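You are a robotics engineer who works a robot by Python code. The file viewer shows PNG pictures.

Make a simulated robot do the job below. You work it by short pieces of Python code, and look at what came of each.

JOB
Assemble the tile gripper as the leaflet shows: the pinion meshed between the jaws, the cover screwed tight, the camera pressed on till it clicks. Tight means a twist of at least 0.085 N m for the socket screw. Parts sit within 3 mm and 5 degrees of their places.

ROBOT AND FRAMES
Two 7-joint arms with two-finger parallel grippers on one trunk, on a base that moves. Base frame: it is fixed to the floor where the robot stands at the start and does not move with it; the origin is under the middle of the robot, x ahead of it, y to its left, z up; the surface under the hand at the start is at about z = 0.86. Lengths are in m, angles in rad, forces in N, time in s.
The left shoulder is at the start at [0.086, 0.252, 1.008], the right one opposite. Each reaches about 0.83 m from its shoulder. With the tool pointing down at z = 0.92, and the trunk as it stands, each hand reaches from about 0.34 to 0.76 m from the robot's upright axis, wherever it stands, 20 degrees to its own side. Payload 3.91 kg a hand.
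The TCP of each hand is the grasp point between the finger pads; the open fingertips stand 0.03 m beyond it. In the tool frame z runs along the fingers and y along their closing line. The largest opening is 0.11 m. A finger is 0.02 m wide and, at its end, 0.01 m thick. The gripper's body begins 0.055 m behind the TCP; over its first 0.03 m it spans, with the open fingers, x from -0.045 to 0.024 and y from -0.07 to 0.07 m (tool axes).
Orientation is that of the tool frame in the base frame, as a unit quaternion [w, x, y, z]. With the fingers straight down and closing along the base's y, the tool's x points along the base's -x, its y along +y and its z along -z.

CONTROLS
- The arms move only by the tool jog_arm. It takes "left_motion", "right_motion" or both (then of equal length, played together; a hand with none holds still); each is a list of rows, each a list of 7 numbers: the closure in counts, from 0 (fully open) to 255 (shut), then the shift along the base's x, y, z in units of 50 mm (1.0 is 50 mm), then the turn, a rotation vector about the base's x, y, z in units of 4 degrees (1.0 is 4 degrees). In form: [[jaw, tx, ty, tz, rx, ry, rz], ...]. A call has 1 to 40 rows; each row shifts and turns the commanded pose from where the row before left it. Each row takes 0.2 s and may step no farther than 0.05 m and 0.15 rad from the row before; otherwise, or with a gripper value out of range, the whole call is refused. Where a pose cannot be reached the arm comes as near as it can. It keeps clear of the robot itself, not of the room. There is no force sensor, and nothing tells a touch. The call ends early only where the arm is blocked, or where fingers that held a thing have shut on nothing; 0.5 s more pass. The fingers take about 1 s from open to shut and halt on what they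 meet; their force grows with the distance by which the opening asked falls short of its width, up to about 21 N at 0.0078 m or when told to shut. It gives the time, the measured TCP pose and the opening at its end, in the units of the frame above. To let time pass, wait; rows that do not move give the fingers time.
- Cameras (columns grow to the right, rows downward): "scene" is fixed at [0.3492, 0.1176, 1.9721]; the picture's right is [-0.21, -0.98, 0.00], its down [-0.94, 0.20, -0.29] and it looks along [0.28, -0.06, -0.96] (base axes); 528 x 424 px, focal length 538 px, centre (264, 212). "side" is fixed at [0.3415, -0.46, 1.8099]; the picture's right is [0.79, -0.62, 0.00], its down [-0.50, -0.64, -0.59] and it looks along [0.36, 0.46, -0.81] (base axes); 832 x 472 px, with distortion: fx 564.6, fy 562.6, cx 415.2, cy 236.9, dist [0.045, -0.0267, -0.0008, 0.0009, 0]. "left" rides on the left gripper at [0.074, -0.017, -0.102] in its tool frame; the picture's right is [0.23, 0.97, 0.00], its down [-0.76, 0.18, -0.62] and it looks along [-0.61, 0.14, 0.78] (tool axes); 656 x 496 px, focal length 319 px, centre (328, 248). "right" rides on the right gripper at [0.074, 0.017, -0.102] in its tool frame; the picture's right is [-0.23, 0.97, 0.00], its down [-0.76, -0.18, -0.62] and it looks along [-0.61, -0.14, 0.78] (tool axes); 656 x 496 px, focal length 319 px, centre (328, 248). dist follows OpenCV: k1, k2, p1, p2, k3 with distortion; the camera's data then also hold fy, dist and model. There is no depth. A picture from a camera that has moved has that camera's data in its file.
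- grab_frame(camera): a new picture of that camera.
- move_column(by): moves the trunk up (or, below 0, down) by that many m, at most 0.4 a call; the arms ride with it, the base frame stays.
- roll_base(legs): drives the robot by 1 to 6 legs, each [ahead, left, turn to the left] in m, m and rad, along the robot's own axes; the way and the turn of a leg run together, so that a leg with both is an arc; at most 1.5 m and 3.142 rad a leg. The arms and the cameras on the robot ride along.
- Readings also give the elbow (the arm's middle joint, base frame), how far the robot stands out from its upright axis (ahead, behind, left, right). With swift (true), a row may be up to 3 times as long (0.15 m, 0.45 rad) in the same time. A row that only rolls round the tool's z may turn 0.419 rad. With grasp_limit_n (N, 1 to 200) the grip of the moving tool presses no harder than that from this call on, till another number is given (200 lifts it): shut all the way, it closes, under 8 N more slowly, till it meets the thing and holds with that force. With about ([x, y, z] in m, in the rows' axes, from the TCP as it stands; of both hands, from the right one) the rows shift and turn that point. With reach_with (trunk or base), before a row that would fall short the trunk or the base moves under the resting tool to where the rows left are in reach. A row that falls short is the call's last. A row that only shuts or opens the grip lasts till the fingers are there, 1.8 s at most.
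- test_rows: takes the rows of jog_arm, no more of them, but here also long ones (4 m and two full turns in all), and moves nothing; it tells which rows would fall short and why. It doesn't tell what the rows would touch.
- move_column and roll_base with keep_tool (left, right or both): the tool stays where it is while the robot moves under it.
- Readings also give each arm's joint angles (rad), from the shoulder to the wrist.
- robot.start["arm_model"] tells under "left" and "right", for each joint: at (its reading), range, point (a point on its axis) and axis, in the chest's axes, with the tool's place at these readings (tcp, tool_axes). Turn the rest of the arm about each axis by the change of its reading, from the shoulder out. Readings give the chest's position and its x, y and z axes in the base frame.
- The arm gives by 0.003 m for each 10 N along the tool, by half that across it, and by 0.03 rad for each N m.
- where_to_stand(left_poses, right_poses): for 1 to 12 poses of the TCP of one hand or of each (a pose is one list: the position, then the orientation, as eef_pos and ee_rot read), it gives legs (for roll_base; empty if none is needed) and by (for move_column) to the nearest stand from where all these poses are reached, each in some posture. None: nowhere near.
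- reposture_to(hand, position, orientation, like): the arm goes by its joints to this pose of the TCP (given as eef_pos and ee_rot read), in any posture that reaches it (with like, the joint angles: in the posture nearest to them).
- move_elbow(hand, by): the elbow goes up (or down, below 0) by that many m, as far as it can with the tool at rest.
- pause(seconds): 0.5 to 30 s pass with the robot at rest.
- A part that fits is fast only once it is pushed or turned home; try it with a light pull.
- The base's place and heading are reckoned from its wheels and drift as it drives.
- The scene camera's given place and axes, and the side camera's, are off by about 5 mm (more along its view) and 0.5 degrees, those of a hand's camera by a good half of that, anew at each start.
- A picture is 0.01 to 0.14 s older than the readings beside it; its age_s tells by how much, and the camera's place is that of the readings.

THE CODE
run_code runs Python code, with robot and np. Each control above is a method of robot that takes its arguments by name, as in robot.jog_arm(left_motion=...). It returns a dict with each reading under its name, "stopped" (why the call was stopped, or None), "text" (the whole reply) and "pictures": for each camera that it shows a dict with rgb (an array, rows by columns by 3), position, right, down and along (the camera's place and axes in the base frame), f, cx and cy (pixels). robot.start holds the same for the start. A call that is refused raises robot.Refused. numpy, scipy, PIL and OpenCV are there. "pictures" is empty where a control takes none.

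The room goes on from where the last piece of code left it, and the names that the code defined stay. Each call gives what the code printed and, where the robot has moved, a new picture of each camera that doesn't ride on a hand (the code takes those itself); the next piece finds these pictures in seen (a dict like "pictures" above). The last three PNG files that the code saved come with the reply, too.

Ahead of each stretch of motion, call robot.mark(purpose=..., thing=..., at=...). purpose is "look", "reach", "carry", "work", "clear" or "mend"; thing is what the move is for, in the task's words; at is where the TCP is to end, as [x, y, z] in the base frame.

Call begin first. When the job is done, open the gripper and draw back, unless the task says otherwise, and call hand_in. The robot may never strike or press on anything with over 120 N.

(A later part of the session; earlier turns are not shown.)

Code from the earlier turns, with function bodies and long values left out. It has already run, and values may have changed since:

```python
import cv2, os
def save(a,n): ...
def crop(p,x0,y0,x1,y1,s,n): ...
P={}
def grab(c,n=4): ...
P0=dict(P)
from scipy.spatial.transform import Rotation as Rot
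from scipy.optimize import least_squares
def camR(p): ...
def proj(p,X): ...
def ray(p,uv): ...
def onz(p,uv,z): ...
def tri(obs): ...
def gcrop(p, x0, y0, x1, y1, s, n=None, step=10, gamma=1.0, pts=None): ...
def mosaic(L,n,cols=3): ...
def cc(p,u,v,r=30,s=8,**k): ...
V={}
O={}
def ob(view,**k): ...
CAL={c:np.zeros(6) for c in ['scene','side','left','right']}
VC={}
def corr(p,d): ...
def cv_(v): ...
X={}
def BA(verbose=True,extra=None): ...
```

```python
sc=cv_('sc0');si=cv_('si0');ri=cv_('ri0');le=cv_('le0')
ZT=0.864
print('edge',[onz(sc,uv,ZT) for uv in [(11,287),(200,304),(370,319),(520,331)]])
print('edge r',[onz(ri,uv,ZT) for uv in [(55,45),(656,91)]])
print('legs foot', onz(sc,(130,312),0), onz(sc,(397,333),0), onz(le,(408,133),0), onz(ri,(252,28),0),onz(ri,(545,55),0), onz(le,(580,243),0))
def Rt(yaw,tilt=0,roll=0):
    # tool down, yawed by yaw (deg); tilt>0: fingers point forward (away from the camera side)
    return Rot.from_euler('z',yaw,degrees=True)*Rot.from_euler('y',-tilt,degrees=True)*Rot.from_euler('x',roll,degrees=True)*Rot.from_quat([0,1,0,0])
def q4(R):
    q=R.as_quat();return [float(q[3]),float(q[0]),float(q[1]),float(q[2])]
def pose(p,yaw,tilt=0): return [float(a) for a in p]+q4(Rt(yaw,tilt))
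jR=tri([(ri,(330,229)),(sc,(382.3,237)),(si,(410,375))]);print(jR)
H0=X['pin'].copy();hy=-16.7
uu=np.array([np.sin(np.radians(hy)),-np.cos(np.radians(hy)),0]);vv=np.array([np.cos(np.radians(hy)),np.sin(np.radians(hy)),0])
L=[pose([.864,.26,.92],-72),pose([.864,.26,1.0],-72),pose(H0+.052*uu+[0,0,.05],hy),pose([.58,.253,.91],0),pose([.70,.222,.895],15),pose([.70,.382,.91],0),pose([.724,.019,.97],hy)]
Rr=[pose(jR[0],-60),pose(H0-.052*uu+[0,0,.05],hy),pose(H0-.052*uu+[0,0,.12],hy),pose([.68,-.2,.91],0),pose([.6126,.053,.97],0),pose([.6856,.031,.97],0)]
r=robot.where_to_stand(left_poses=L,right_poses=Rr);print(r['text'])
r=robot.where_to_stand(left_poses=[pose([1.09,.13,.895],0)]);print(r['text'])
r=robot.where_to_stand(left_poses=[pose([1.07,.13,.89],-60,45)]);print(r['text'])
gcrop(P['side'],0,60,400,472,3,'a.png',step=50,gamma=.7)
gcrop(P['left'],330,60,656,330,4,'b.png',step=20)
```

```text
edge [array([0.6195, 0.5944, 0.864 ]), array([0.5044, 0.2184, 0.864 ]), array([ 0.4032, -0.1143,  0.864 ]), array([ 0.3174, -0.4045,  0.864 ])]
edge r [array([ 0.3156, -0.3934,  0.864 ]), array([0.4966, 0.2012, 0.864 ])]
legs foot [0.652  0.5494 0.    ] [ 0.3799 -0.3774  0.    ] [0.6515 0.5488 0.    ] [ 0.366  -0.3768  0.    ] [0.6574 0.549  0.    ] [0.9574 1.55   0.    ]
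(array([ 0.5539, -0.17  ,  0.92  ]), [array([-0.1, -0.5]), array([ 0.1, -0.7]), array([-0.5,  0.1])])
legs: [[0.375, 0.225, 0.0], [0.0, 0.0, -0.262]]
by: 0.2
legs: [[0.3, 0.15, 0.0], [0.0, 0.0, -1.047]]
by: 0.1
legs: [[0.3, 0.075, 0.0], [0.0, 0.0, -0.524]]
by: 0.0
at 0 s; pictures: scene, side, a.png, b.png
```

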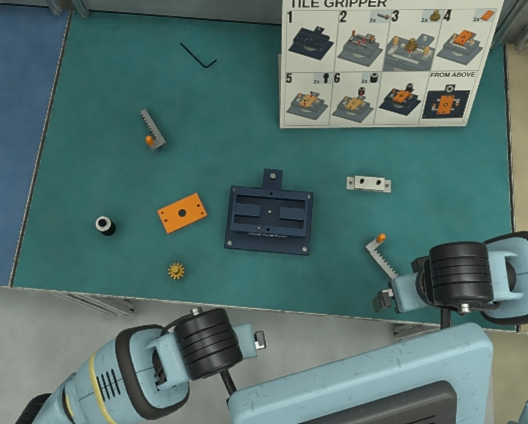

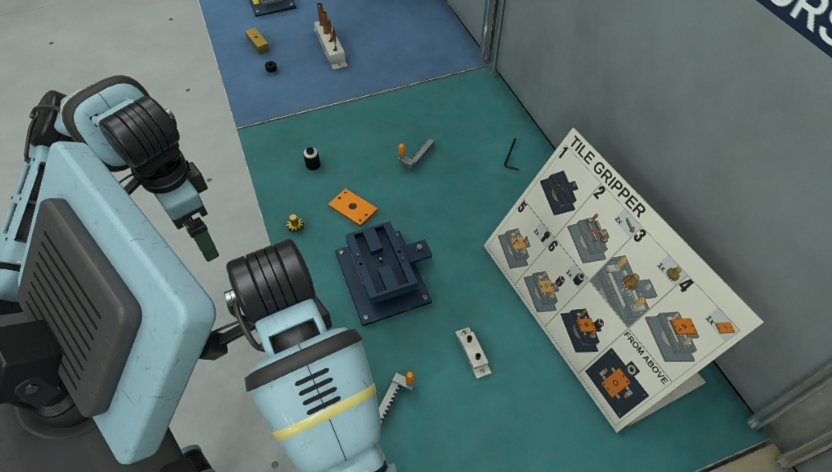

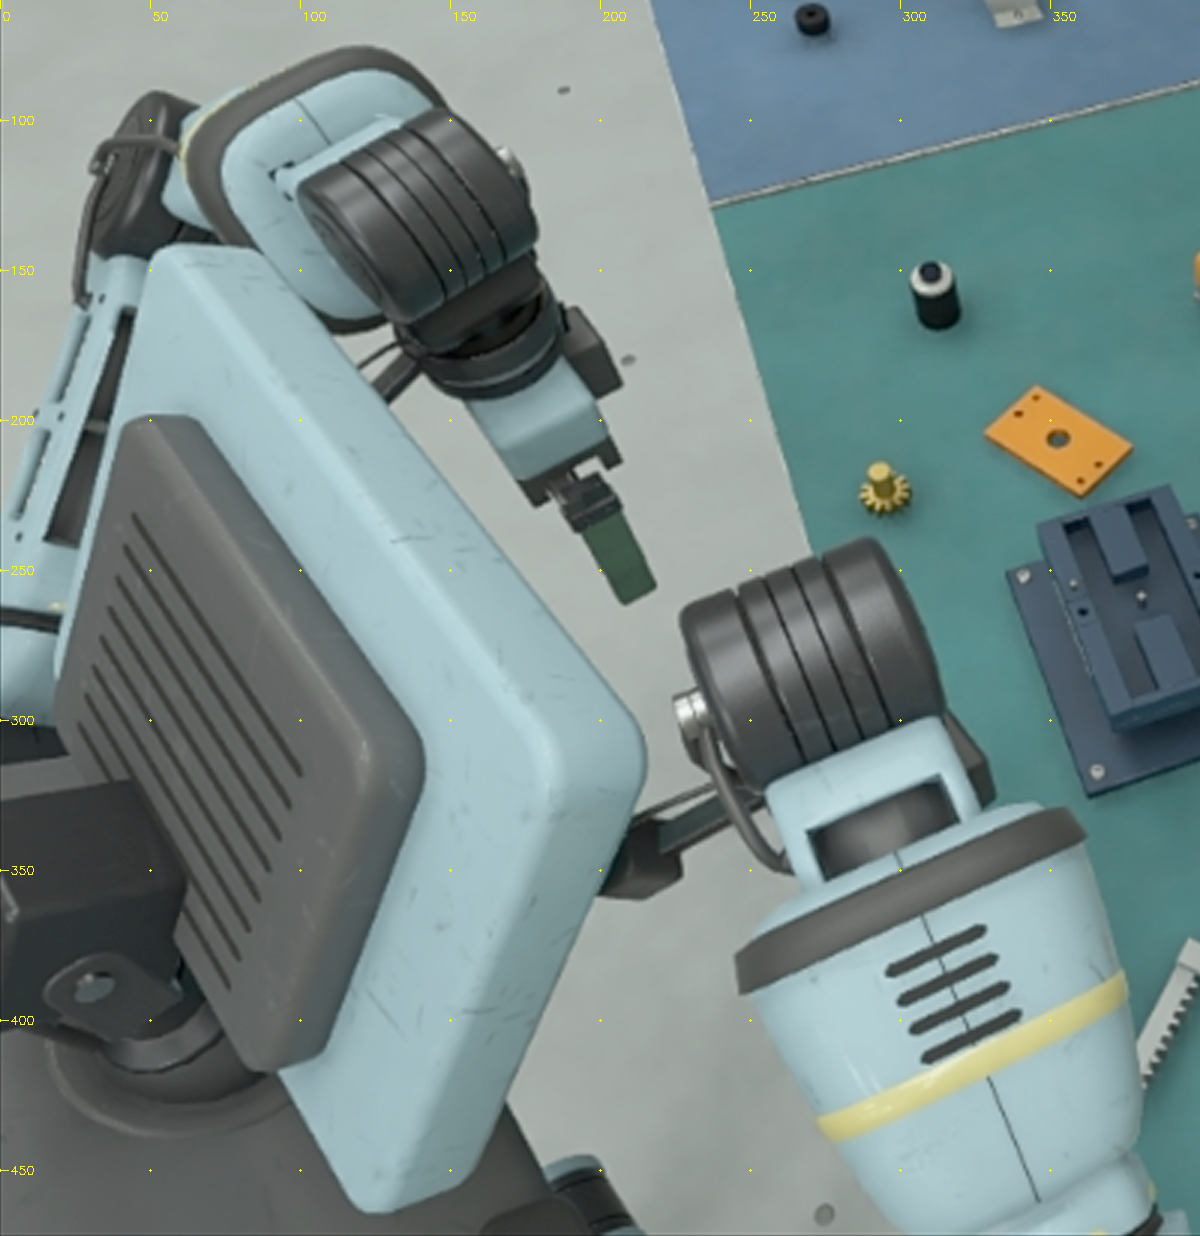

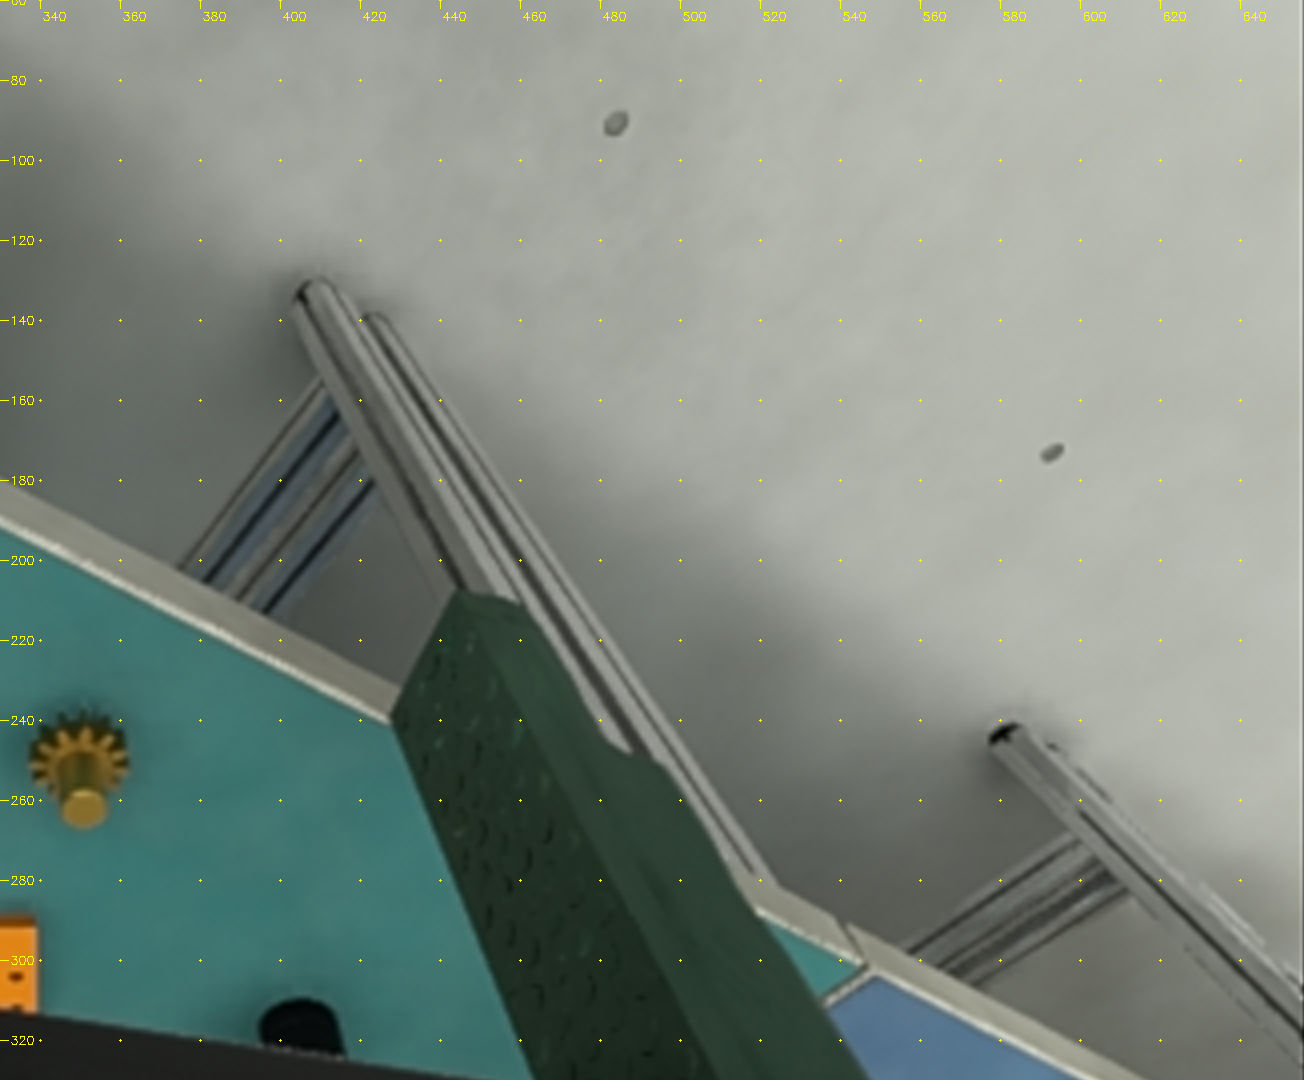

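```python
AM=robot.start['arm_model']
def fk(h,q):
    m=AM[h];R=np.eye(3);t=np.zeros(3);pts=[];axs=[]
    for i in range(7):
        a=np.array(m['axis'][i]);a=a/np.linalg.norm(a);p=np.array(m['point'][i])
        pts.append(R@p+t);axs.append(R@a)
        Ri=Rot.from_rotvec(a*(q[i]-m['at'][i])).as_matrix()
        t=t+R@(p-Ri@p);R=R@Ri
    return R@np.array(m['tcp'])+t,R@TA[h],np.array(pts),np.array(axs)
s=robot.start
C0=np.array(s['chest axes']).T;c0=np.array(s['chest position'])
TA={}
for h in AM:
    A=np.array(AM[h]['tool_axes']);print(C0@A,C0@A.T)
    u_,s_,vt=np.linalg.svd(A);TA[h]=u_@vt
    p,R,pts,axs=fk(h,AM[h]['at']);print(C0@p+c0);print(pts@C0.T+c0);print(axs@C0.T)
def ik(h,p,R,q0,Cc=C0,cp=c0,it=100):
    rg=np.array(AM[h]['range']);q=np.array(q0,float)
    pt=Cc.T@(np.array(p)-cp);Rm=Cc.T@R.as_matrix()
    for k in range(it):
        pp,RR,pts,axs=fk(h,q)
        e=np.r_[pt-pp,0.3*Rot.from_matrix(Rm@RR.T).as_rotvec()]
        if np.linalg.norm(e)<1e-4:break
        J=np.r_[np.cross(axs,pp-pts).T,0.3*axs.T]
        for _ in range(3):
            dq=J.T@np.linalg.solve(J@J.T+1e-4*np.eye(6),e)
            bad=((q>=rg[:,1])&(dq>0))|((q<=rg[:,0])&(dq<0))
            if not bad.any():break
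            J[:,bad]=0
        dq*=min(1,0.2/(np.abs(dq).max()+1e-9))
        q=np.clip(q+dq,rg[:,0],rg[:,1])
    return q,np.linalg.norm(e)
for h,sg in(('left',1),('right',-1)):
  for z in (.895,.97,1.06):
    for x,y in [(.4,.2),(.45,0),(.5,0),(.5,-.05),(.55,0),(.6,0),(.65,.25),(.7,.25),(.75,.25)]:
        q,e=ik(h,[x,y*sg,z],Rt(0),AM[h]['at']);print(h,x,y,z,np.round(q,2),round(e,4),np.round(C0@fk(h,q)[2][3]+c0,2))
  break
```

```text
[[-0.3319 -0.0002 -0.9434]
 [-0.0001  1.     -0.0002]
 [ 0.9434  0.     -0.3319]] [[-1.     -0.0002 -0.0001]
 [-0.0002  1.     -0.0001]
 [ 0.0001 -0.0001 -1.    ]]
[0.3933 0.1788 1.1073]
[[0.0863 0.1815 1.0074]
 [0.0863 0.2515 1.0074]
 [0.1535 0.3149 1.0454]
 [0.3214 0.4408 1.1508]
 [0.3599 0.3649 1.2085]
 [0.3934 0.1788 1.2974]
 [0.3934 0.1788 1.2424]]
[[ 0.     -1.      0.    ]
 [-0.4919  0.      0.8706]
 [-0.6725 -0.635  -0.3801]
 [ 0.6372 -0.2356 -0.7338]
 [-0.1604  0.8907 -0.4253]
 [-0.9841 -0.1773  0.0001]
 [ 0.0001  0.0001  1.    ]]
[[-0.3317 -0.0001 -0.9434]
 [-0.0001  1.      0.    ]
 [ 0.9434  0.0001 -0.3317]] [[-1.     -0.0001  0.0001]
 [-0.0001  1.      0.    ]
 [-0.0001  0.0001 -1.    ]]
[ 0.4093 -0.1394  1.1332]
[[ 0.0863 -0.1825  1.0074]
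 [ 0.0863 -0.2525  1.0074]
 [ 0.158  -0.3043  1.0538]
 [ 0.3337 -0.4003  1.1767]
 [ 0.3732 -0.325   1.2344]
 [ 0.4094 -0.1394  1.3232]
 [ 0.4094 -0.1394  1.2682]]
[[ 0.     -1.      0.    ]
 [ 0.5427  0.     -0.8399]
 [ 0.7182 -0.5185  0.4641]
 [-0.6389 -0.2272  0.735 ]
 [ 0.1732  0.8884  0.4252]
 [-0.9815  0.1915 -0.0001]
 [ 0.0001  0.     -1.    ]]
left 0.4 0.2 0.895 [ 1.26  0.56 -1.02  2.51 -0.3  -1.84  1.04] 0.1001 [0.28 0.41 0.78]
left 0.45 0 0.895 [ 2.49  0.05 -1.94  2.3   0.61 -1.93  2.26] 0.0 [0.41 0.24 1.1 ]
left 0.5 0 0.895 [ 2.42  0.14 -1.92  2.19  0.51 -1.81  2.1 ] 0.0 [0.41 0.27 1.08]
left 0.5 -0.05 0.895 [ 2.47 -0.02 -1.93  2.05  0.59 -1.78  2.15] 0.0 [0.41 0.22 1.09]
left 0.55 0 0.895 [ 2.37  0.2  -1.89  2.06  0.43 -1.69  1.97] 0.0001 [0.41 0.29 1.06]
left 0.6 0 0.895 [ 2.32  0.22 -1.86  1.9   0.39 -1.55  1.87] 0.0 [0.42 0.3  1.04]
left 0.65 0.25 0.895 [ 2.05  0.96 -1.56  2.04  0.24 -1.09  1.46] 0.0 [0.3  0.51 0.98]
left 0.7 0.25 0.895 [ 2.05  0.87 -1.54  1.83  0.27 -0.99  1.4 ] 0.0 [0.32 0.49 0.98]
left 0.75 0.25 0.895 [ 2.05  0.76 -1.51  1.61  0.31 -0.88  1.33] 0.0 [0.34 0.46 0.97]
left 0.4 0.2 0.97 [ 2.13  0.68 -1.2   2.51  0.65 -2.01  1.48] 0.1006 [0.36 0.44 1.  ]
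left 0.45 0 0.97 [ 2.65  0.11 -1.79  2.31  0.8  -1.87  2.17] 0.0 [0.39 0.26 1.15]
left 0.5 0 0.97 [ 2.57  0.19 -1.79  2.2   0.68 -1.78  2.01] 0.0 [0.4  0.28 1.13]
left 0.5 -0.05 0.97 [ 2.61  0.03 -1.81  2.06  0.75 -1.75  2.05] 0.0 [0.39 0.23 1.14]
left 0.55 0 0.97 [ 2.51  0.23 -1.78  2.06  0.6  -1.67  1.89] 0.0 [0.4  0.3  1.11]
left 0.6 0 0.97 [ 2.45  0.24 -1.76  1.91  0.55 -1.55  1.78] 0.0 [0.41 0.3  1.09]
left 0.65 0.25 0.97 [ 2.19  0.96 -1.5   2.05  0.45 -1.14  1.33] 0.0 [0.3  0.51 1.01]
left 0.7 0.25 0.97 [ 2.18  0.87 -1.49  1.84  0.46 -1.04  1.27] 0.0 [0.32 0.49 1.01]
left 0.75 0.25 0.97 [ 2.17  0.77 -1.47  1.62  0.49 -0.94  1.19] 0.0 [0.35 0.46 1.01]
left 0.4 0.2 1.06 [ 2.39  0.76 -0.99  2.51  1.06 -2.01  1.45] 0.0618 [0.34 0.46 1.08]
left 0.45 0 1.06 [ 2.81  0.19 -1.62  2.24  0.99 -1.81  1.99] 0.0 [0.36 0.29 1.2 ]
left 0.5 0 1.06 [ 2.73  0.24 -1.64  2.13  0.87 -1.73  1.86] 0.0 [0.37 0.3  1.18]
left 0.5 -0.05 1.06 [ 2.76  0.08 -1.67  1.99  0.91 -1.71  1.9 ] 0.0 [0.37 0.25 1.19]
left 0.55 0 1.06 [ 2.66  0.26 -1.65  2.    0.79 -1.64  1.75] 0.0001 [0.38 0.31 1.15]
left 0.6 0 1.06 [ 2.6   0.26 -1.65  1.85  0.72 -1.53  1.64] 0.0 [0.39 0.31 1.14]
left 0.65 0.25 1.06 [ 2.35  0.93 -1.41  1.98  0.68 -1.21  1.17] 0.0 [0.31 0.5  1.05]
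left 0.7 0.25 1.06 [ 2.33  0.84 -1.42  1.78  0.67 -1.11  1.11] 0.0 [0.33 0.48 1.05]
left 0.75 0.25 1.06 [ 2.32  0.73 -1.42  1.56  0.69 -1.01  1.03] 0.0 [0.35 0.45 1.05]
at 0 s; pictures: none, as the robot has not moved
```

```python
for h in AM: TA[h]=TA[h].T
for h,sg in(('left',1),):
  for z in (.895,.97,1.06):
    for x,y in [(.35,.2),(.4,.2),(.4,0),(.45,0),(.5,0),(.5,-.05),(.55,0),(.6,0),(.6,-.05),(.65,.25),(.7,.25),(.75,.25)]:
        q,e=ik(h,[x,y*sg,z],Rt(0),AM[h]['at']);print(h,x,y,z,np.round(q,2),round(e,4),np.round(C0@fk(h,q)[2][3]+c0,2))
def huv(p): 
    d=np.array(p)-H0;return np.round([d@uu,d@vv,p[2]],4)
for n in ['jLT','pinT','cvC','camT','s1','s2','kL','kS']: print(n,huv(X[n]))
print('jR',huv(jR[0]),'robot',huv([0,0,0]),'edge',huv([.5044,.2184,0]),'legs',huv([.652,.549,0]),huv([.37,-.377,0]))
print('leaflet',[huv(tri([(sc,a),(si,b)])[0]) for a,b in [((280,128),(484,246)),((467,126),(617,432))]])
print(np.array(s['left_joint angles']),s['left_eef_pos'],s['left_ee_rot'])
```

```text
left 0.35 0.2 0.895 [ 2.35  0.94 -1.44  2.43  1.84 -1.67  1.51] 0.0 [0.3  0.5  1.05]
left 0.4 0.2 0.895 [ 2.32  0.9  -1.45  2.26  1.78 -1.69  1.38] 0.0 [0.31 0.49 1.04]
left 0.4 0 0.895 [ 2.41  0.26 -1.55  1.95  1.8  -1.56  1.69] 0.0 [0.41 0.31 1.08]
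left 0.45 0 0.895 [ 2.38  0.25 -1.55  1.78  1.77 -1.6   1.54] 0.0 [0.41 0.31 1.07]
left 0.5 0 0.895 [ 2.35  0.22 -1.55  1.6   1.73 -1.63  1.38] 0.0 [0.41 0.3  1.06]
left 0.5 -0.05 0.895 [ 2.37  0.07 -1.56  1.46  1.74 -1.61  1.39] 0.0 [0.42 0.25 1.07]
left 0.55 0 0.895 [ 2.33  0.16 -1.54  1.37  1.7  -1.65  1.22] 0.0 [0.42 0.28 1.06]
left 0.6 0 0.895 [ 2.32  0.08 -1.54  1.1   1.67 -1.67  1.03] 0.0 [0.42 0.25 1.05]
left 0.6 -0.05 0.895 [ 2.33 -0.09 -1.56  0.92  1.68 -1.66  1.01] 0.0 [0.41 0.19 1.05]
left 0.65 0.25 0.895 [ 2.27  0.55 -1.47  1.16  1.58 -1.73  0.61] 0.0 [0.38 0.4  1.04]
left 0.7 0.25 0.895 [ 2.29  0.35 -1.49  0.74  1.55 -1.71  0.39] 0.0 [0.41 0.34 1.04]
left 0.75 0.25 0.895 [ 2.3   0.02 -1.51  0.04  1.51 -1.67  0.02] 0.0226 [0.42 0.23 1.05]
left 0.35 0.2 0.97 [ 2.5   0.91 -1.33  2.33  2.05 -1.78  1.5 ] 0.0 [0.3  0.5  1.08]
left 0.4 0.2 0.97 [ 2.46  0.86 -1.36  2.17  1.96 -1.81  1.37] 0.0 [0.31 0.49 1.08]
left 0.4 0 0.97 [ 2.53  0.25 -1.46  1.87  1.95 -1.66  1.65] 0.0 [0.4  0.31 1.12]
left 0.45 0 0.97 [ 2.5   0.24 -1.47  1.7   1.9  -1.7   1.5 ] 0.0 [0.4  0.3  1.11]
left 0.5 0 0.97 [ 2.47  0.2  -1.48  1.51  1.84 -1.73  1.35] 0.0 [0.4  0.29 1.1 ]
left 0.5 -0.05 0.97 [ 2.48  0.05 -1.49  1.37  1.84 -1.72  1.35] 0.0 [0.41 0.24 1.11]
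left 0.55 0 0.97 [ 2.45  0.13 -1.48  1.28  1.79 -1.76  1.18] 0.0 [0.41 0.27 1.1 ]
left 0.6 0 0.97 [ 2.44  0.03 -1.5   0.99  1.74 -1.78  0.98] 0.0 [0.41 0.23 1.09]
left 0.6 -0.05 0.97 [ 2.45 -0.14 -1.51  0.78  1.74 -1.77  0.94] 0.0001 [0.4  0.18 1.09]
left 0.65 0.25 0.97 [ 2.39  0.5  -1.44  1.05  1.62 -1.85  0.57] 0.0 [0.39 0.38 1.07]
left 0.7 0.25 0.97 [ 2.41  0.26 -1.49  0.55  1.57 -1.83  0.3 ] 0.0 [0.41 0.31 1.08]
left 0.75 0.25 0.97 [ 2.41  0.18 -1.52  0.37  1.56 -1.76  0.2 ] 0.0329 [0.41 0.28 1.08]
left 0.35 0.2 1.06 [ 2.66  0.83 -1.25  2.13  2.23 -1.92  1.48] 0.0 [0.3  0.48 1.13]
left 0.4 0.2 1.06 [ 2.61  0.79 -1.28  1.99  2.12 -1.95  1.36] 0.0 [0.32 0.47 1.12]
left 0.4 0 1.06 [ 2.67  0.22 -1.37  1.69  2.09 -1.79  1.58] 0.0 [0.38 0.3  1.17]
left 0.45 0 1.06 [ 2.64  0.19 -1.39  1.53  2.01 -1.84  1.43] 0.0 [0.38 0.29 1.16]
left 0.5 0 1.06 [ 2.61  0.14 -1.41  1.33  1.94 -1.87  1.28] 0.0001 [0.39 0.27 1.15]
left 0.5 -0.05 1.06 [ 2.62 -0.01 -1.42  1.17  1.93 -1.86  1.27] 0.0001 [0.39 0.22 1.15]
left 0.55 0 1.06 [ 2.59  0.06 -1.43  1.08  1.86 -1.9   1.09] 0.0 [0.39 0.24 1.14]
left 0.6 0 1.06 [ 2.59 -0.08 -1.46  0.71  1.78 -1.92  0.85] 0.0001 [0.39 0.2  1.14]
left 0.6 -0.05 1.06 [ 2.62 -0.4  -1.5   0.19  1.76 -1.94  0.63] 0.0002 [0.35 0.09 1.13]
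left 0.65 0.25 1.06 [ 2.57  0.38 -1.51  0.79  1.7  -1.96  0.45] 0.0001 [0.38 0.35 1.13]
left 0.7 0.25 1.06 [ 2.57  0.16 -1.55  0.34  1.62 -1.93  0.19] 0.0154 [0.4  0.27 1.13]
left 0.75 0.25 1.06 [ 2.55  0.15 -1.56  0.32  1.61 -1.87  0.18] 0.0569 [0.4  0.27 1.13]
jLT [-0.27    0.1433  0.9202]
pinT [-0.1822 -0.1273  0.896 ]
cvC [-0.1873 -0.0007  0.8692]
camT [-0.3408 -0.0466  0.9081]
s1 [0.192  0.0989 0.8872]
s2 [0.2276 0.0991 0.886 ]
kL [-0.2451  0.4174  0.8655]
kS [-0.1549  0.3796  0.8651]
jR [ 0.2307 -0.0303  0.92  ] robot [ 0.227  -0.6097  0.    ] edge [-0.1271 -0.1894  0.    ] legs [-0.4862 -0.143   0.    ] [ 0.4818 -0.147   0.    ]
leaflet [array([0.0067, 0.2176, 0.8644]), array([0.4246, 0.2547, 0.8722])]
[ 2.702  0.688 -1.26   1.871  2.196 -2.011  1.393] [0.394, 0.1791, 1.109] [0.001, 0.0, 1.0, 0.0]
at 0 s; pictures: none, as the robot has not moved
```

```python
mosaic([gcrop(P['scene'],415,72,478,128,12,gamma=.7),gcrop(P['side'],580,345,660,425,9,gamma=.7)],'a.png',2)
mosaic([gcrop(P['scene'],378,15,445,78,11,gamma=.9),gcrop(P['side'],582,245,672,335,8,gamma=.9)],'b.png',2)
```

```text
at 0 s; pictures: a.png, b.png
```

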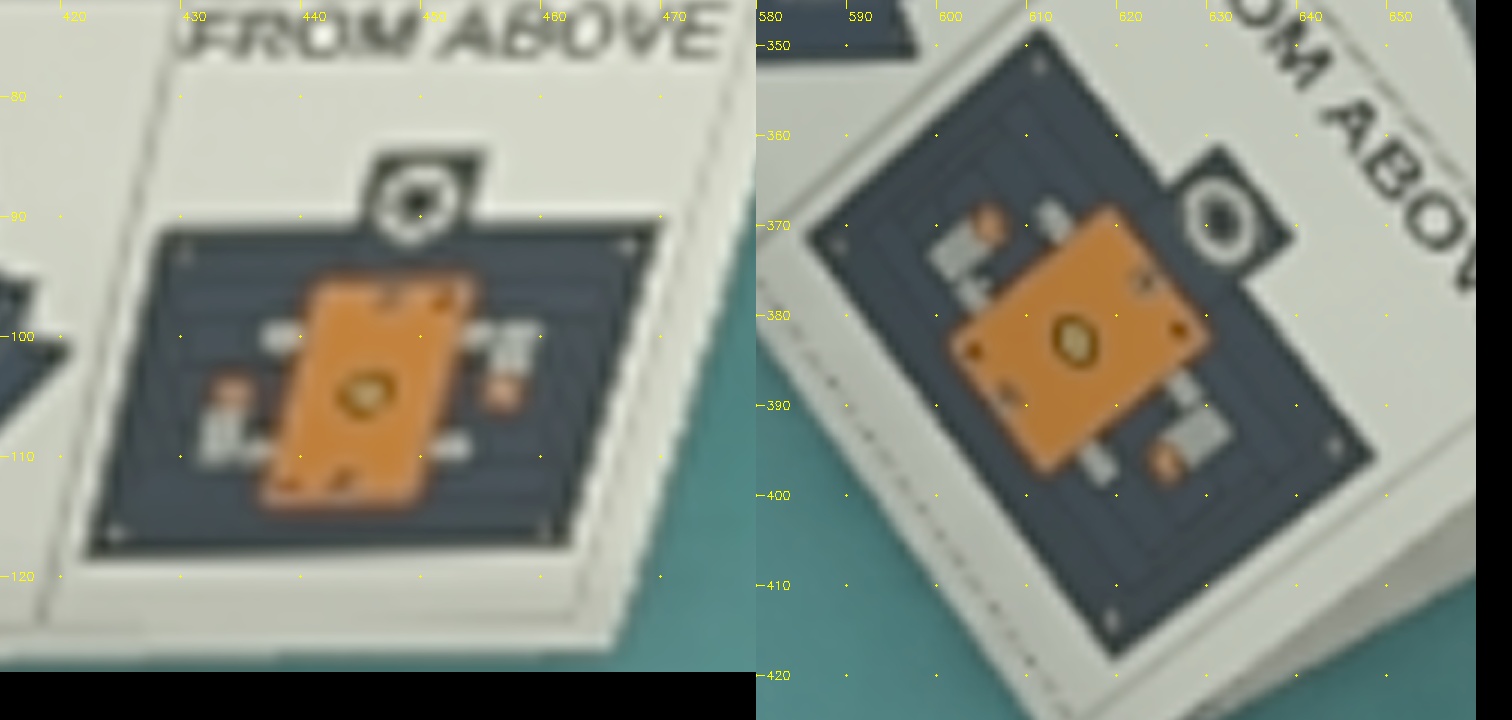

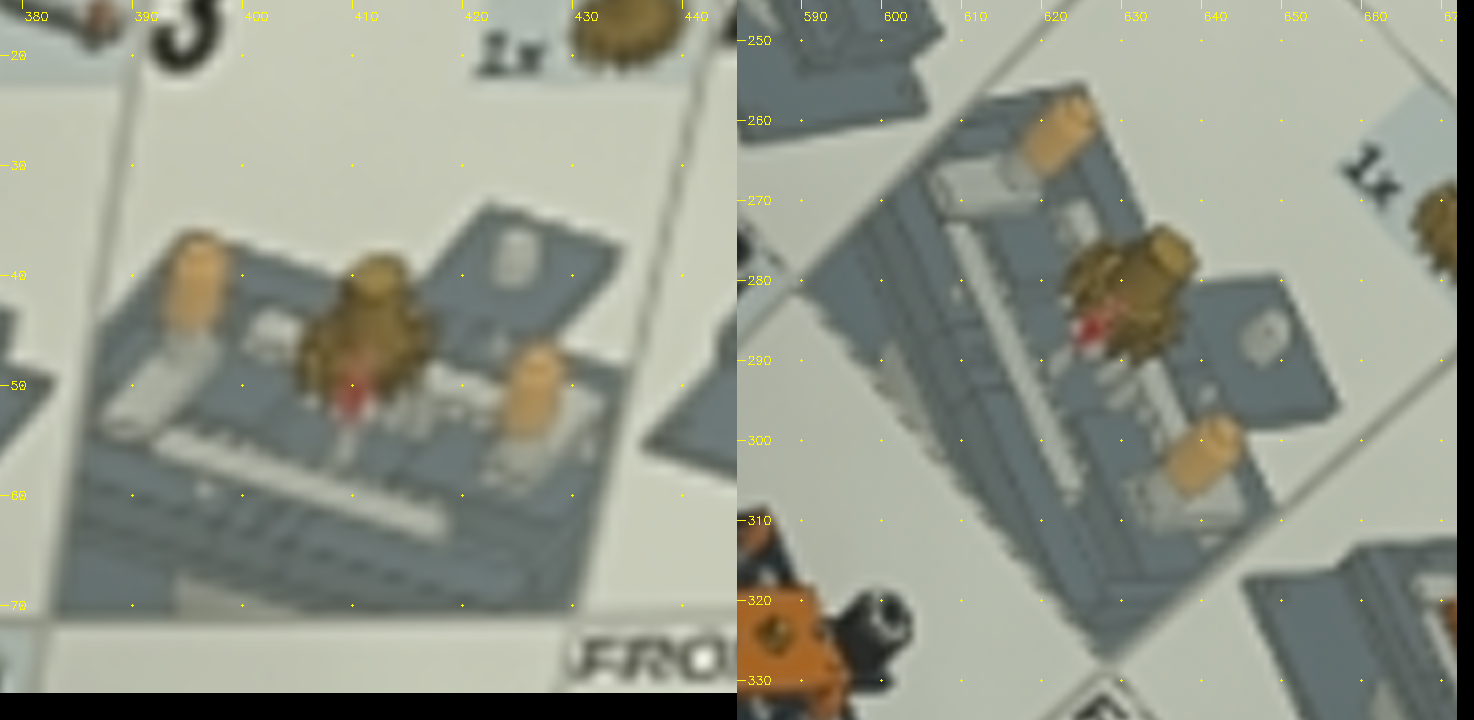

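```python
ob('sc0',pNL=(224.2,247.7),pNR=(309,254.6),pFL=(231.3,185.5),pFR=(313,192.1))
ob('si0',pNL=(335.2,250.2),pNR=(362.6,324.6),pFL=(399.6,231),pFR=(431.8,301.2))
BA(False)
for n in ['pNL','pNR','pFL','pFR','bNL','bNR','bFR','hN','hF','dN','dF','stud','tNL','tNR']: print(n,huv(X[n]))
W,Hh=.088,.0675
out=[]
for img,src,pts in [(P['scene']['rgb'],[[428.4,91.3],[470.4,90.3],[462.5,117.6],[421.9,118.6]],[(434.3,104.8),(456.9,104.6),(445.6,104.8),(449.7,88.8),(451.8,97.2),(439,112.2)]),
                (P['side']['rgb'],[[611.4,347.8],[649.2,395.7],[619.8,418.6],[585.2,371.3]],[(605.9,369.8),(625.7,396.4),(615.5,382.9),(631.6,369.4),(626.9,381.6),(604.2,384)])]:
    Hm=cv2.getPerspectiveTransform(np.float32(src),np.float32([[-W,Hh],[W,Hh],[W,-Hh],[-W,-Hh]])*1000)
    print(cv2.perspectiveTransform(np.float32([pts]),Hm)[0].round(1).tolist())
    S=np.array([[3.5,0,350],[0,-3.5,380],[0,0,1]])@Hm@np.array([[1,0,.5],[0,1,.5],[0,0,1]])
    a=cv2.warpPerspective(img,S,(700,660),flags=cv2.INTER_CUBIC)
    a=(255*(a/255)**.7).astype(np.uint8)
    for x in range(-90,91,10):
        for y in range(-60,61,10): cv2.circle(a,(int(350+3.5*x),int(380-3.5*y)),1,(255,255,0) if x%50 else (255,0,0),-1)
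    out.append(a)
mosaic(out,'a.png',2)
```

```text
pNL [-0.0895 -0.0689  0.8705]
pNR [ 0.0888 -0.0691  0.8696]
pFL [-0.0885  0.0697  0.8693]
pFR [0.0894 0.069  0.8693]
bNL [-0.0788 -0.0589  0.8744]
bNR [ 0.0784 -0.0592  0.8733]
bFR [0.0796 0.058  0.8751]
hN [ 0.0003 -0.0383  0.9314]
hF [-0.      0.0379  0.9306]
dN [-0.0188 -0.0379  0.9368]
dF [0.0191 0.0378 0.9363]
stud [0.0006 0.078  0.9282]
tNL [-0.0753 -0.0451  0.93  ]
tNR [ 0.0756 -0.046   0.9306]
[[-49.0, 0.800000011920929], [47.79999923706055, -0.8999999761581421], [-0.5, -0.6000000238418579], [-1.0, 77.0999984741211], [17.299999237060547, 36.20000076293945], [-20.600000381469727, -36.900001525878906]]
[[-48.70000076293945, 0.800000011920929], [49.0, -0.4000000059604645], [-0.10000000149011612, -0.20000000298023224], [-0.10000000149011612, 76.30000305175781], [18.299999237060547, 36.0], [-19.299999237060547, -37.0]]
at 0 s; pictures: a.png
```

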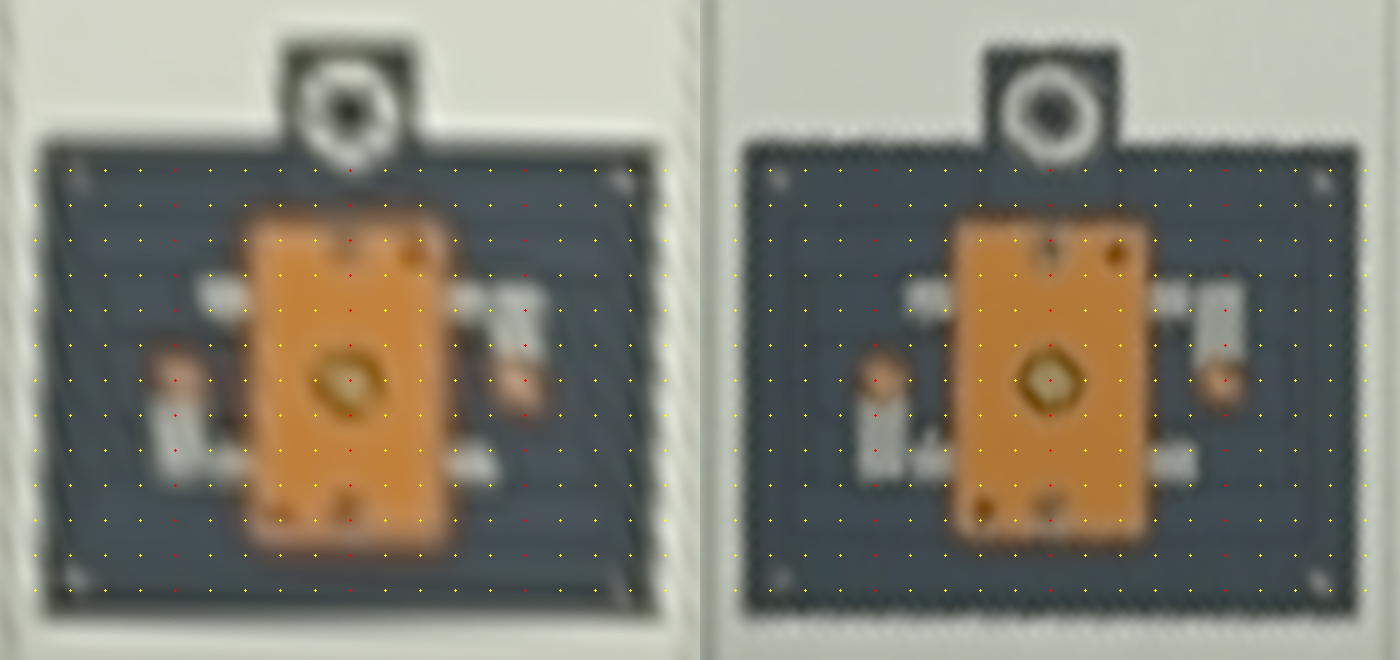

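```python
tgt=H0+(-.02)*uu+(-.5)*vv;th=np.radians(hy)-0.001
d=tgt[:2]-np.array([.0025,.0022])
A=np.array([[np.sin(th),-(1-np.cos(th))],[1-np.cos(th),np.sin(th)]])/th
al=np.linalg.solve(A,d);print(tgt,al)
at=np.r_[tgt[:2]+Rot.from_euler('z',th).apply([.394,.179,0])[:2],1.109]
robot.mark(purpose='reach',thing='jaws',at=at.tolist())
S=robot.roll_base(legs=[[float(al[0]),float(al[1]),float(th)]]);print(S['text'])
def view(c,name,n=3):
    p=grab(c,n);p['cam']=c;V[name]=p;return p
view('left','le1');view('right','ri1')
gcrop(V['le1'],0,0,656,350,2.3,'a.png',step=50);gcrop(V['ri1'],0,0,656,350,2.3,'b.png',step=50)
```

```text
[0.1761 0.2051 0.9282] [0.1427 0.2268]
t: 3.0
left_eef_pos: [0.5993, 0.262, 1.1078]
left_ee_rot: [-0.001, 0.145, 0.989, 0.0]
left_gripper_width: 0.1099
left_joint angles: [2.702, 0.688, -1.26, 1.871, 2.196, -2.011, 1.393]
left_elbow: [0.6059, 0.5342, 1.1532]
right_eef_pos: [0.5238, -0.0469, 1.1339]
right_ee_rot: [0.001, 0.145, 0.989, -0.001]
right_gripper_width: 0.1099
right_joint angles: [2.761, 0.545, -1.302, 1.71, -0.948, 2.011, -1.763]
right_elbow: [0.3735, -0.2738, 1.1757]
trunk travel left (down, up): [-0.267, 0.247]
robot x, y, heading: [0.1704, 0.2026, -0.29]
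stands out: [0.455, 0.32, 0.514, 0.472]
chest position: [0.2383, 0.1831, 1.0198]
chest axes: [[0.7817, -0.2338, -0.5781], [0.2864, 0.9581, -0.0002], [0.5539, -0.1654, 0.816]]
at 3 s; pictures: scene, side, a.png, b.png
```

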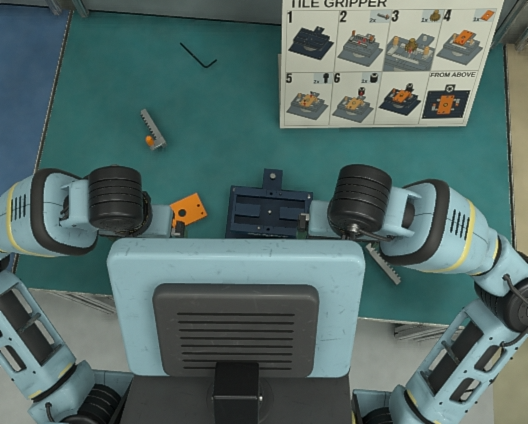

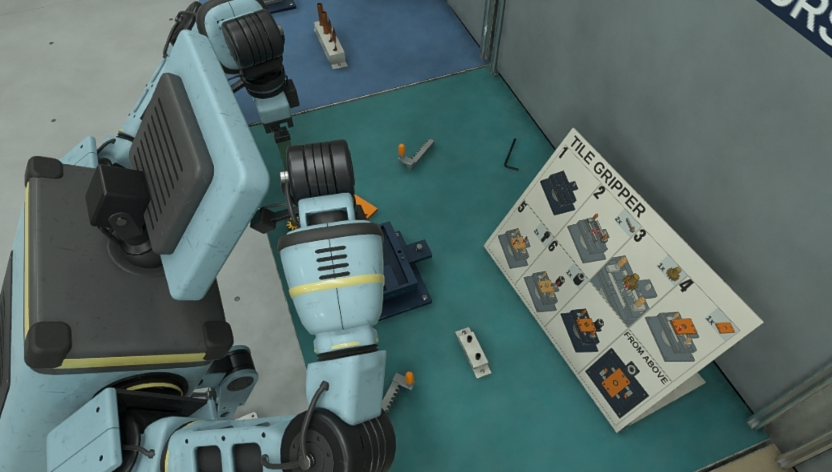

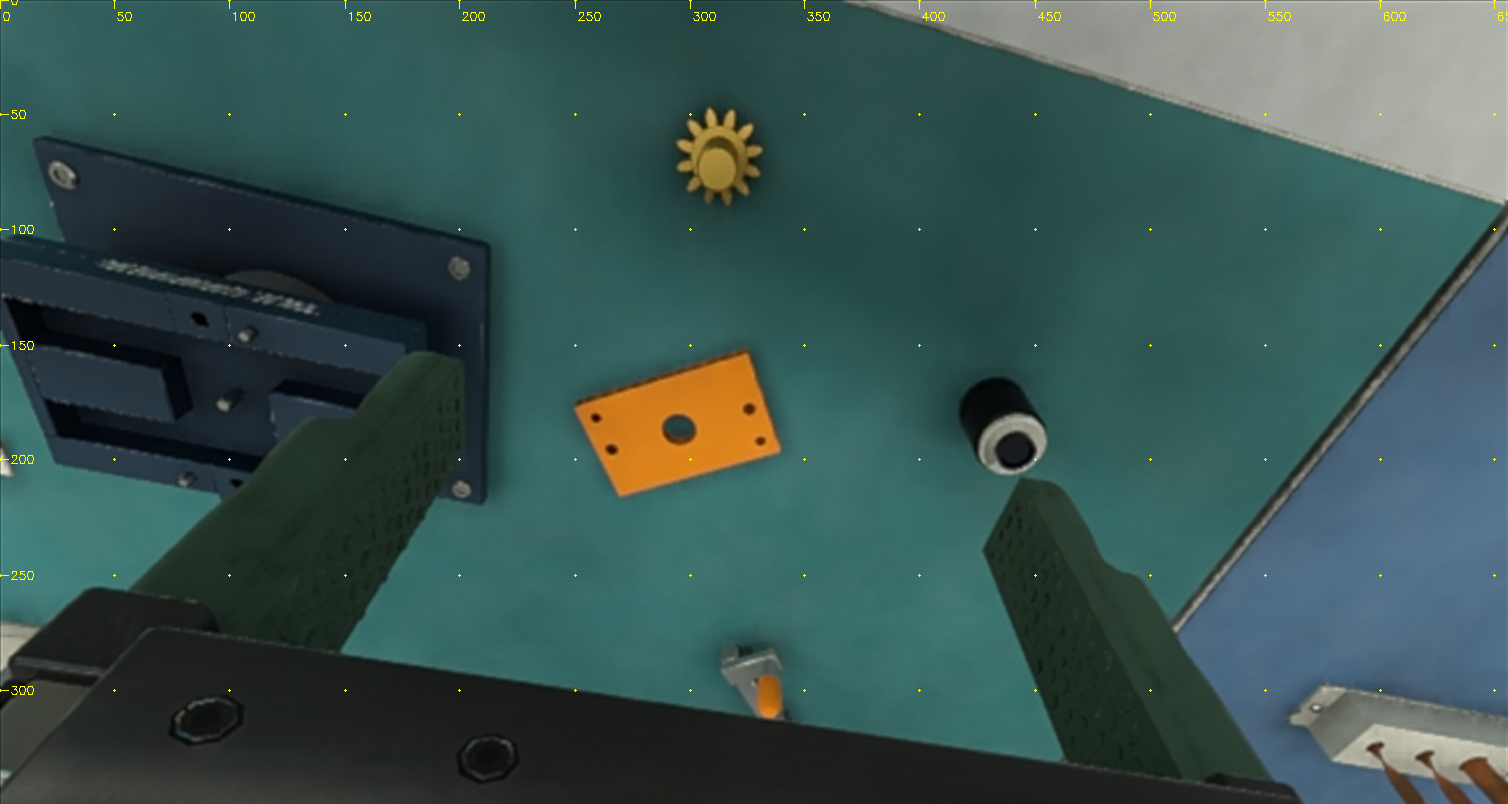

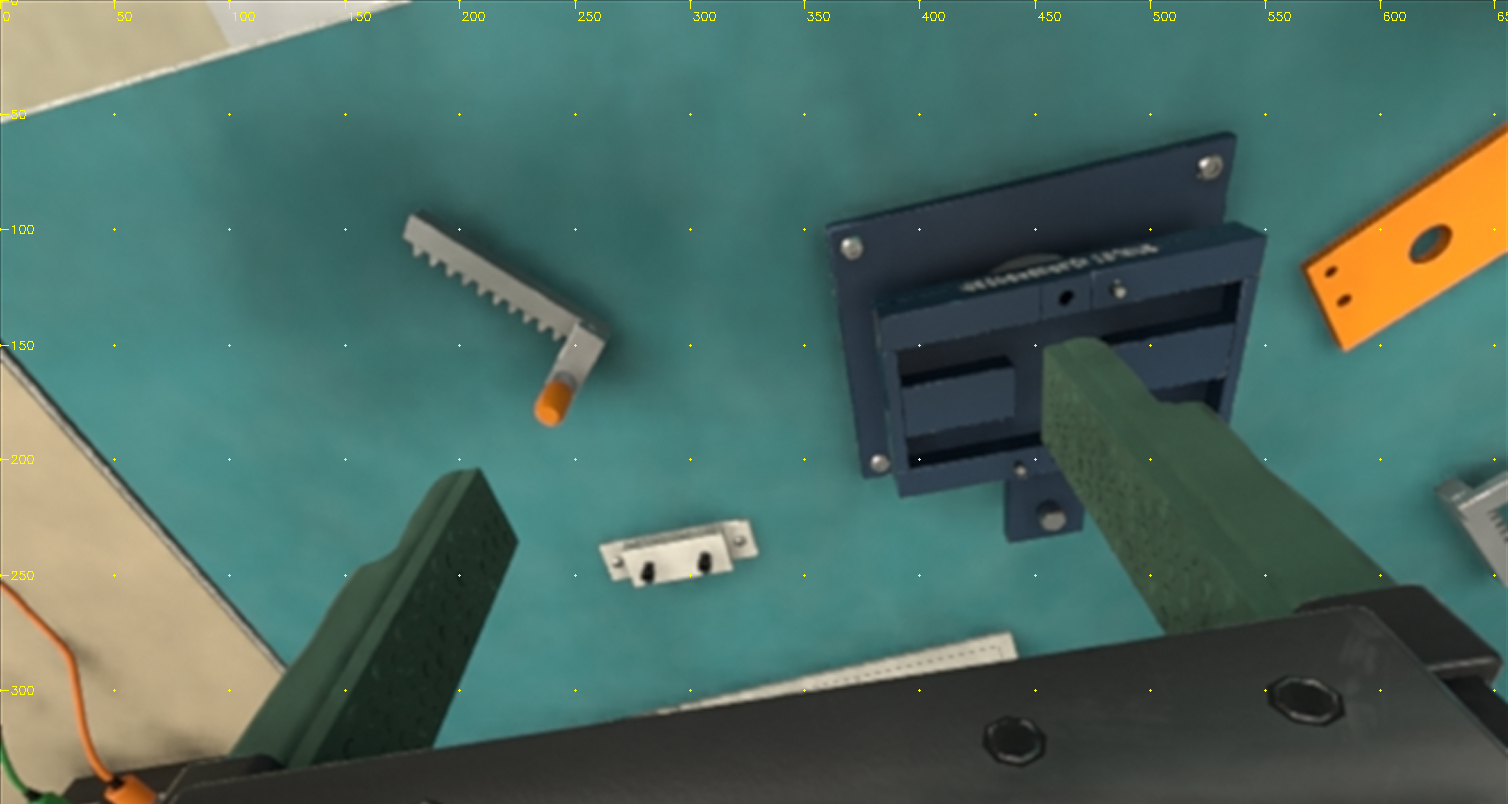

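```python
def marks(v,names,n,r=10,s=11,cols=7,gamma=.6):
    p=cv_(v);L=[]
    for k in names:
        u,w=proj(p,X[k])
        if not(2<u<p['rgb'].shape[1]-2 and 2<w<p['rgb'].shape[0]-2):continue
        u0,w0=round(u),round(w)
        a=gcrop(p,u0-r,w0-r,u0+r,w0+r,s,step=5,gamma=gamma,pts=[(u,w)])
        cv2.putText(a,f'{k} {u:.1f},{w:.1f}',(30,2*r*s-5),0,.45,(255,255,255),1);a[-1]=0;a[:,-1]=0;L.append(a)
    mosaic(L,n,cols)
marks('le1',['bNL','bNR','hN','hF','dN','dF','pin','pNL','pNR','pFL','cvC','cvS1','cvS2','cvD1','cvD2','cvA','cvB','cvE','cvF','pinT','camT','jLT'],'a.png')
marks('ri1',['bNL','bNR','bFR','hN','dN','dF','stud','pNL','pNR','pFR','cvC','cvS2','cvD2','cvB','cvE','hb1','hb2','s1','s2','tNR','tNL','tabR','tabL'],'b.png')
for v in('le1','ri1'):print({k:a for k,a in V[v].items() if k!='rgb'})
```

```text
{'position': array([0.5243, 0.2658, 1.2107]), 'right': array([ 0.0604,  0.9981, -0.0013]), 'down': array([ 0.7794, -0.0464,  0.6248]), 'along': array([ 0.6236, -0.0388, -0.7808]), 'f': 319.2, 'cx': 328.0, 'cy': 248.0, 'age_s': 0.042, 'cam': 'left'}
{'position': array([ 0.4583, -0.0108,  1.2359]), 'right': array([0.4962, 0.8682, 0.0002]), 'down': array([ 0.6789, -0.3882,  0.6231]), 'along': array([ 0.5411, -0.3091, -0.7821]), 'f': 319.2, 'cx': 328.0, 'cy': 248.0, 'age_s': 0.03, 'cam': 'right'}
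at 3 s; pictures: a.png, b.png
```

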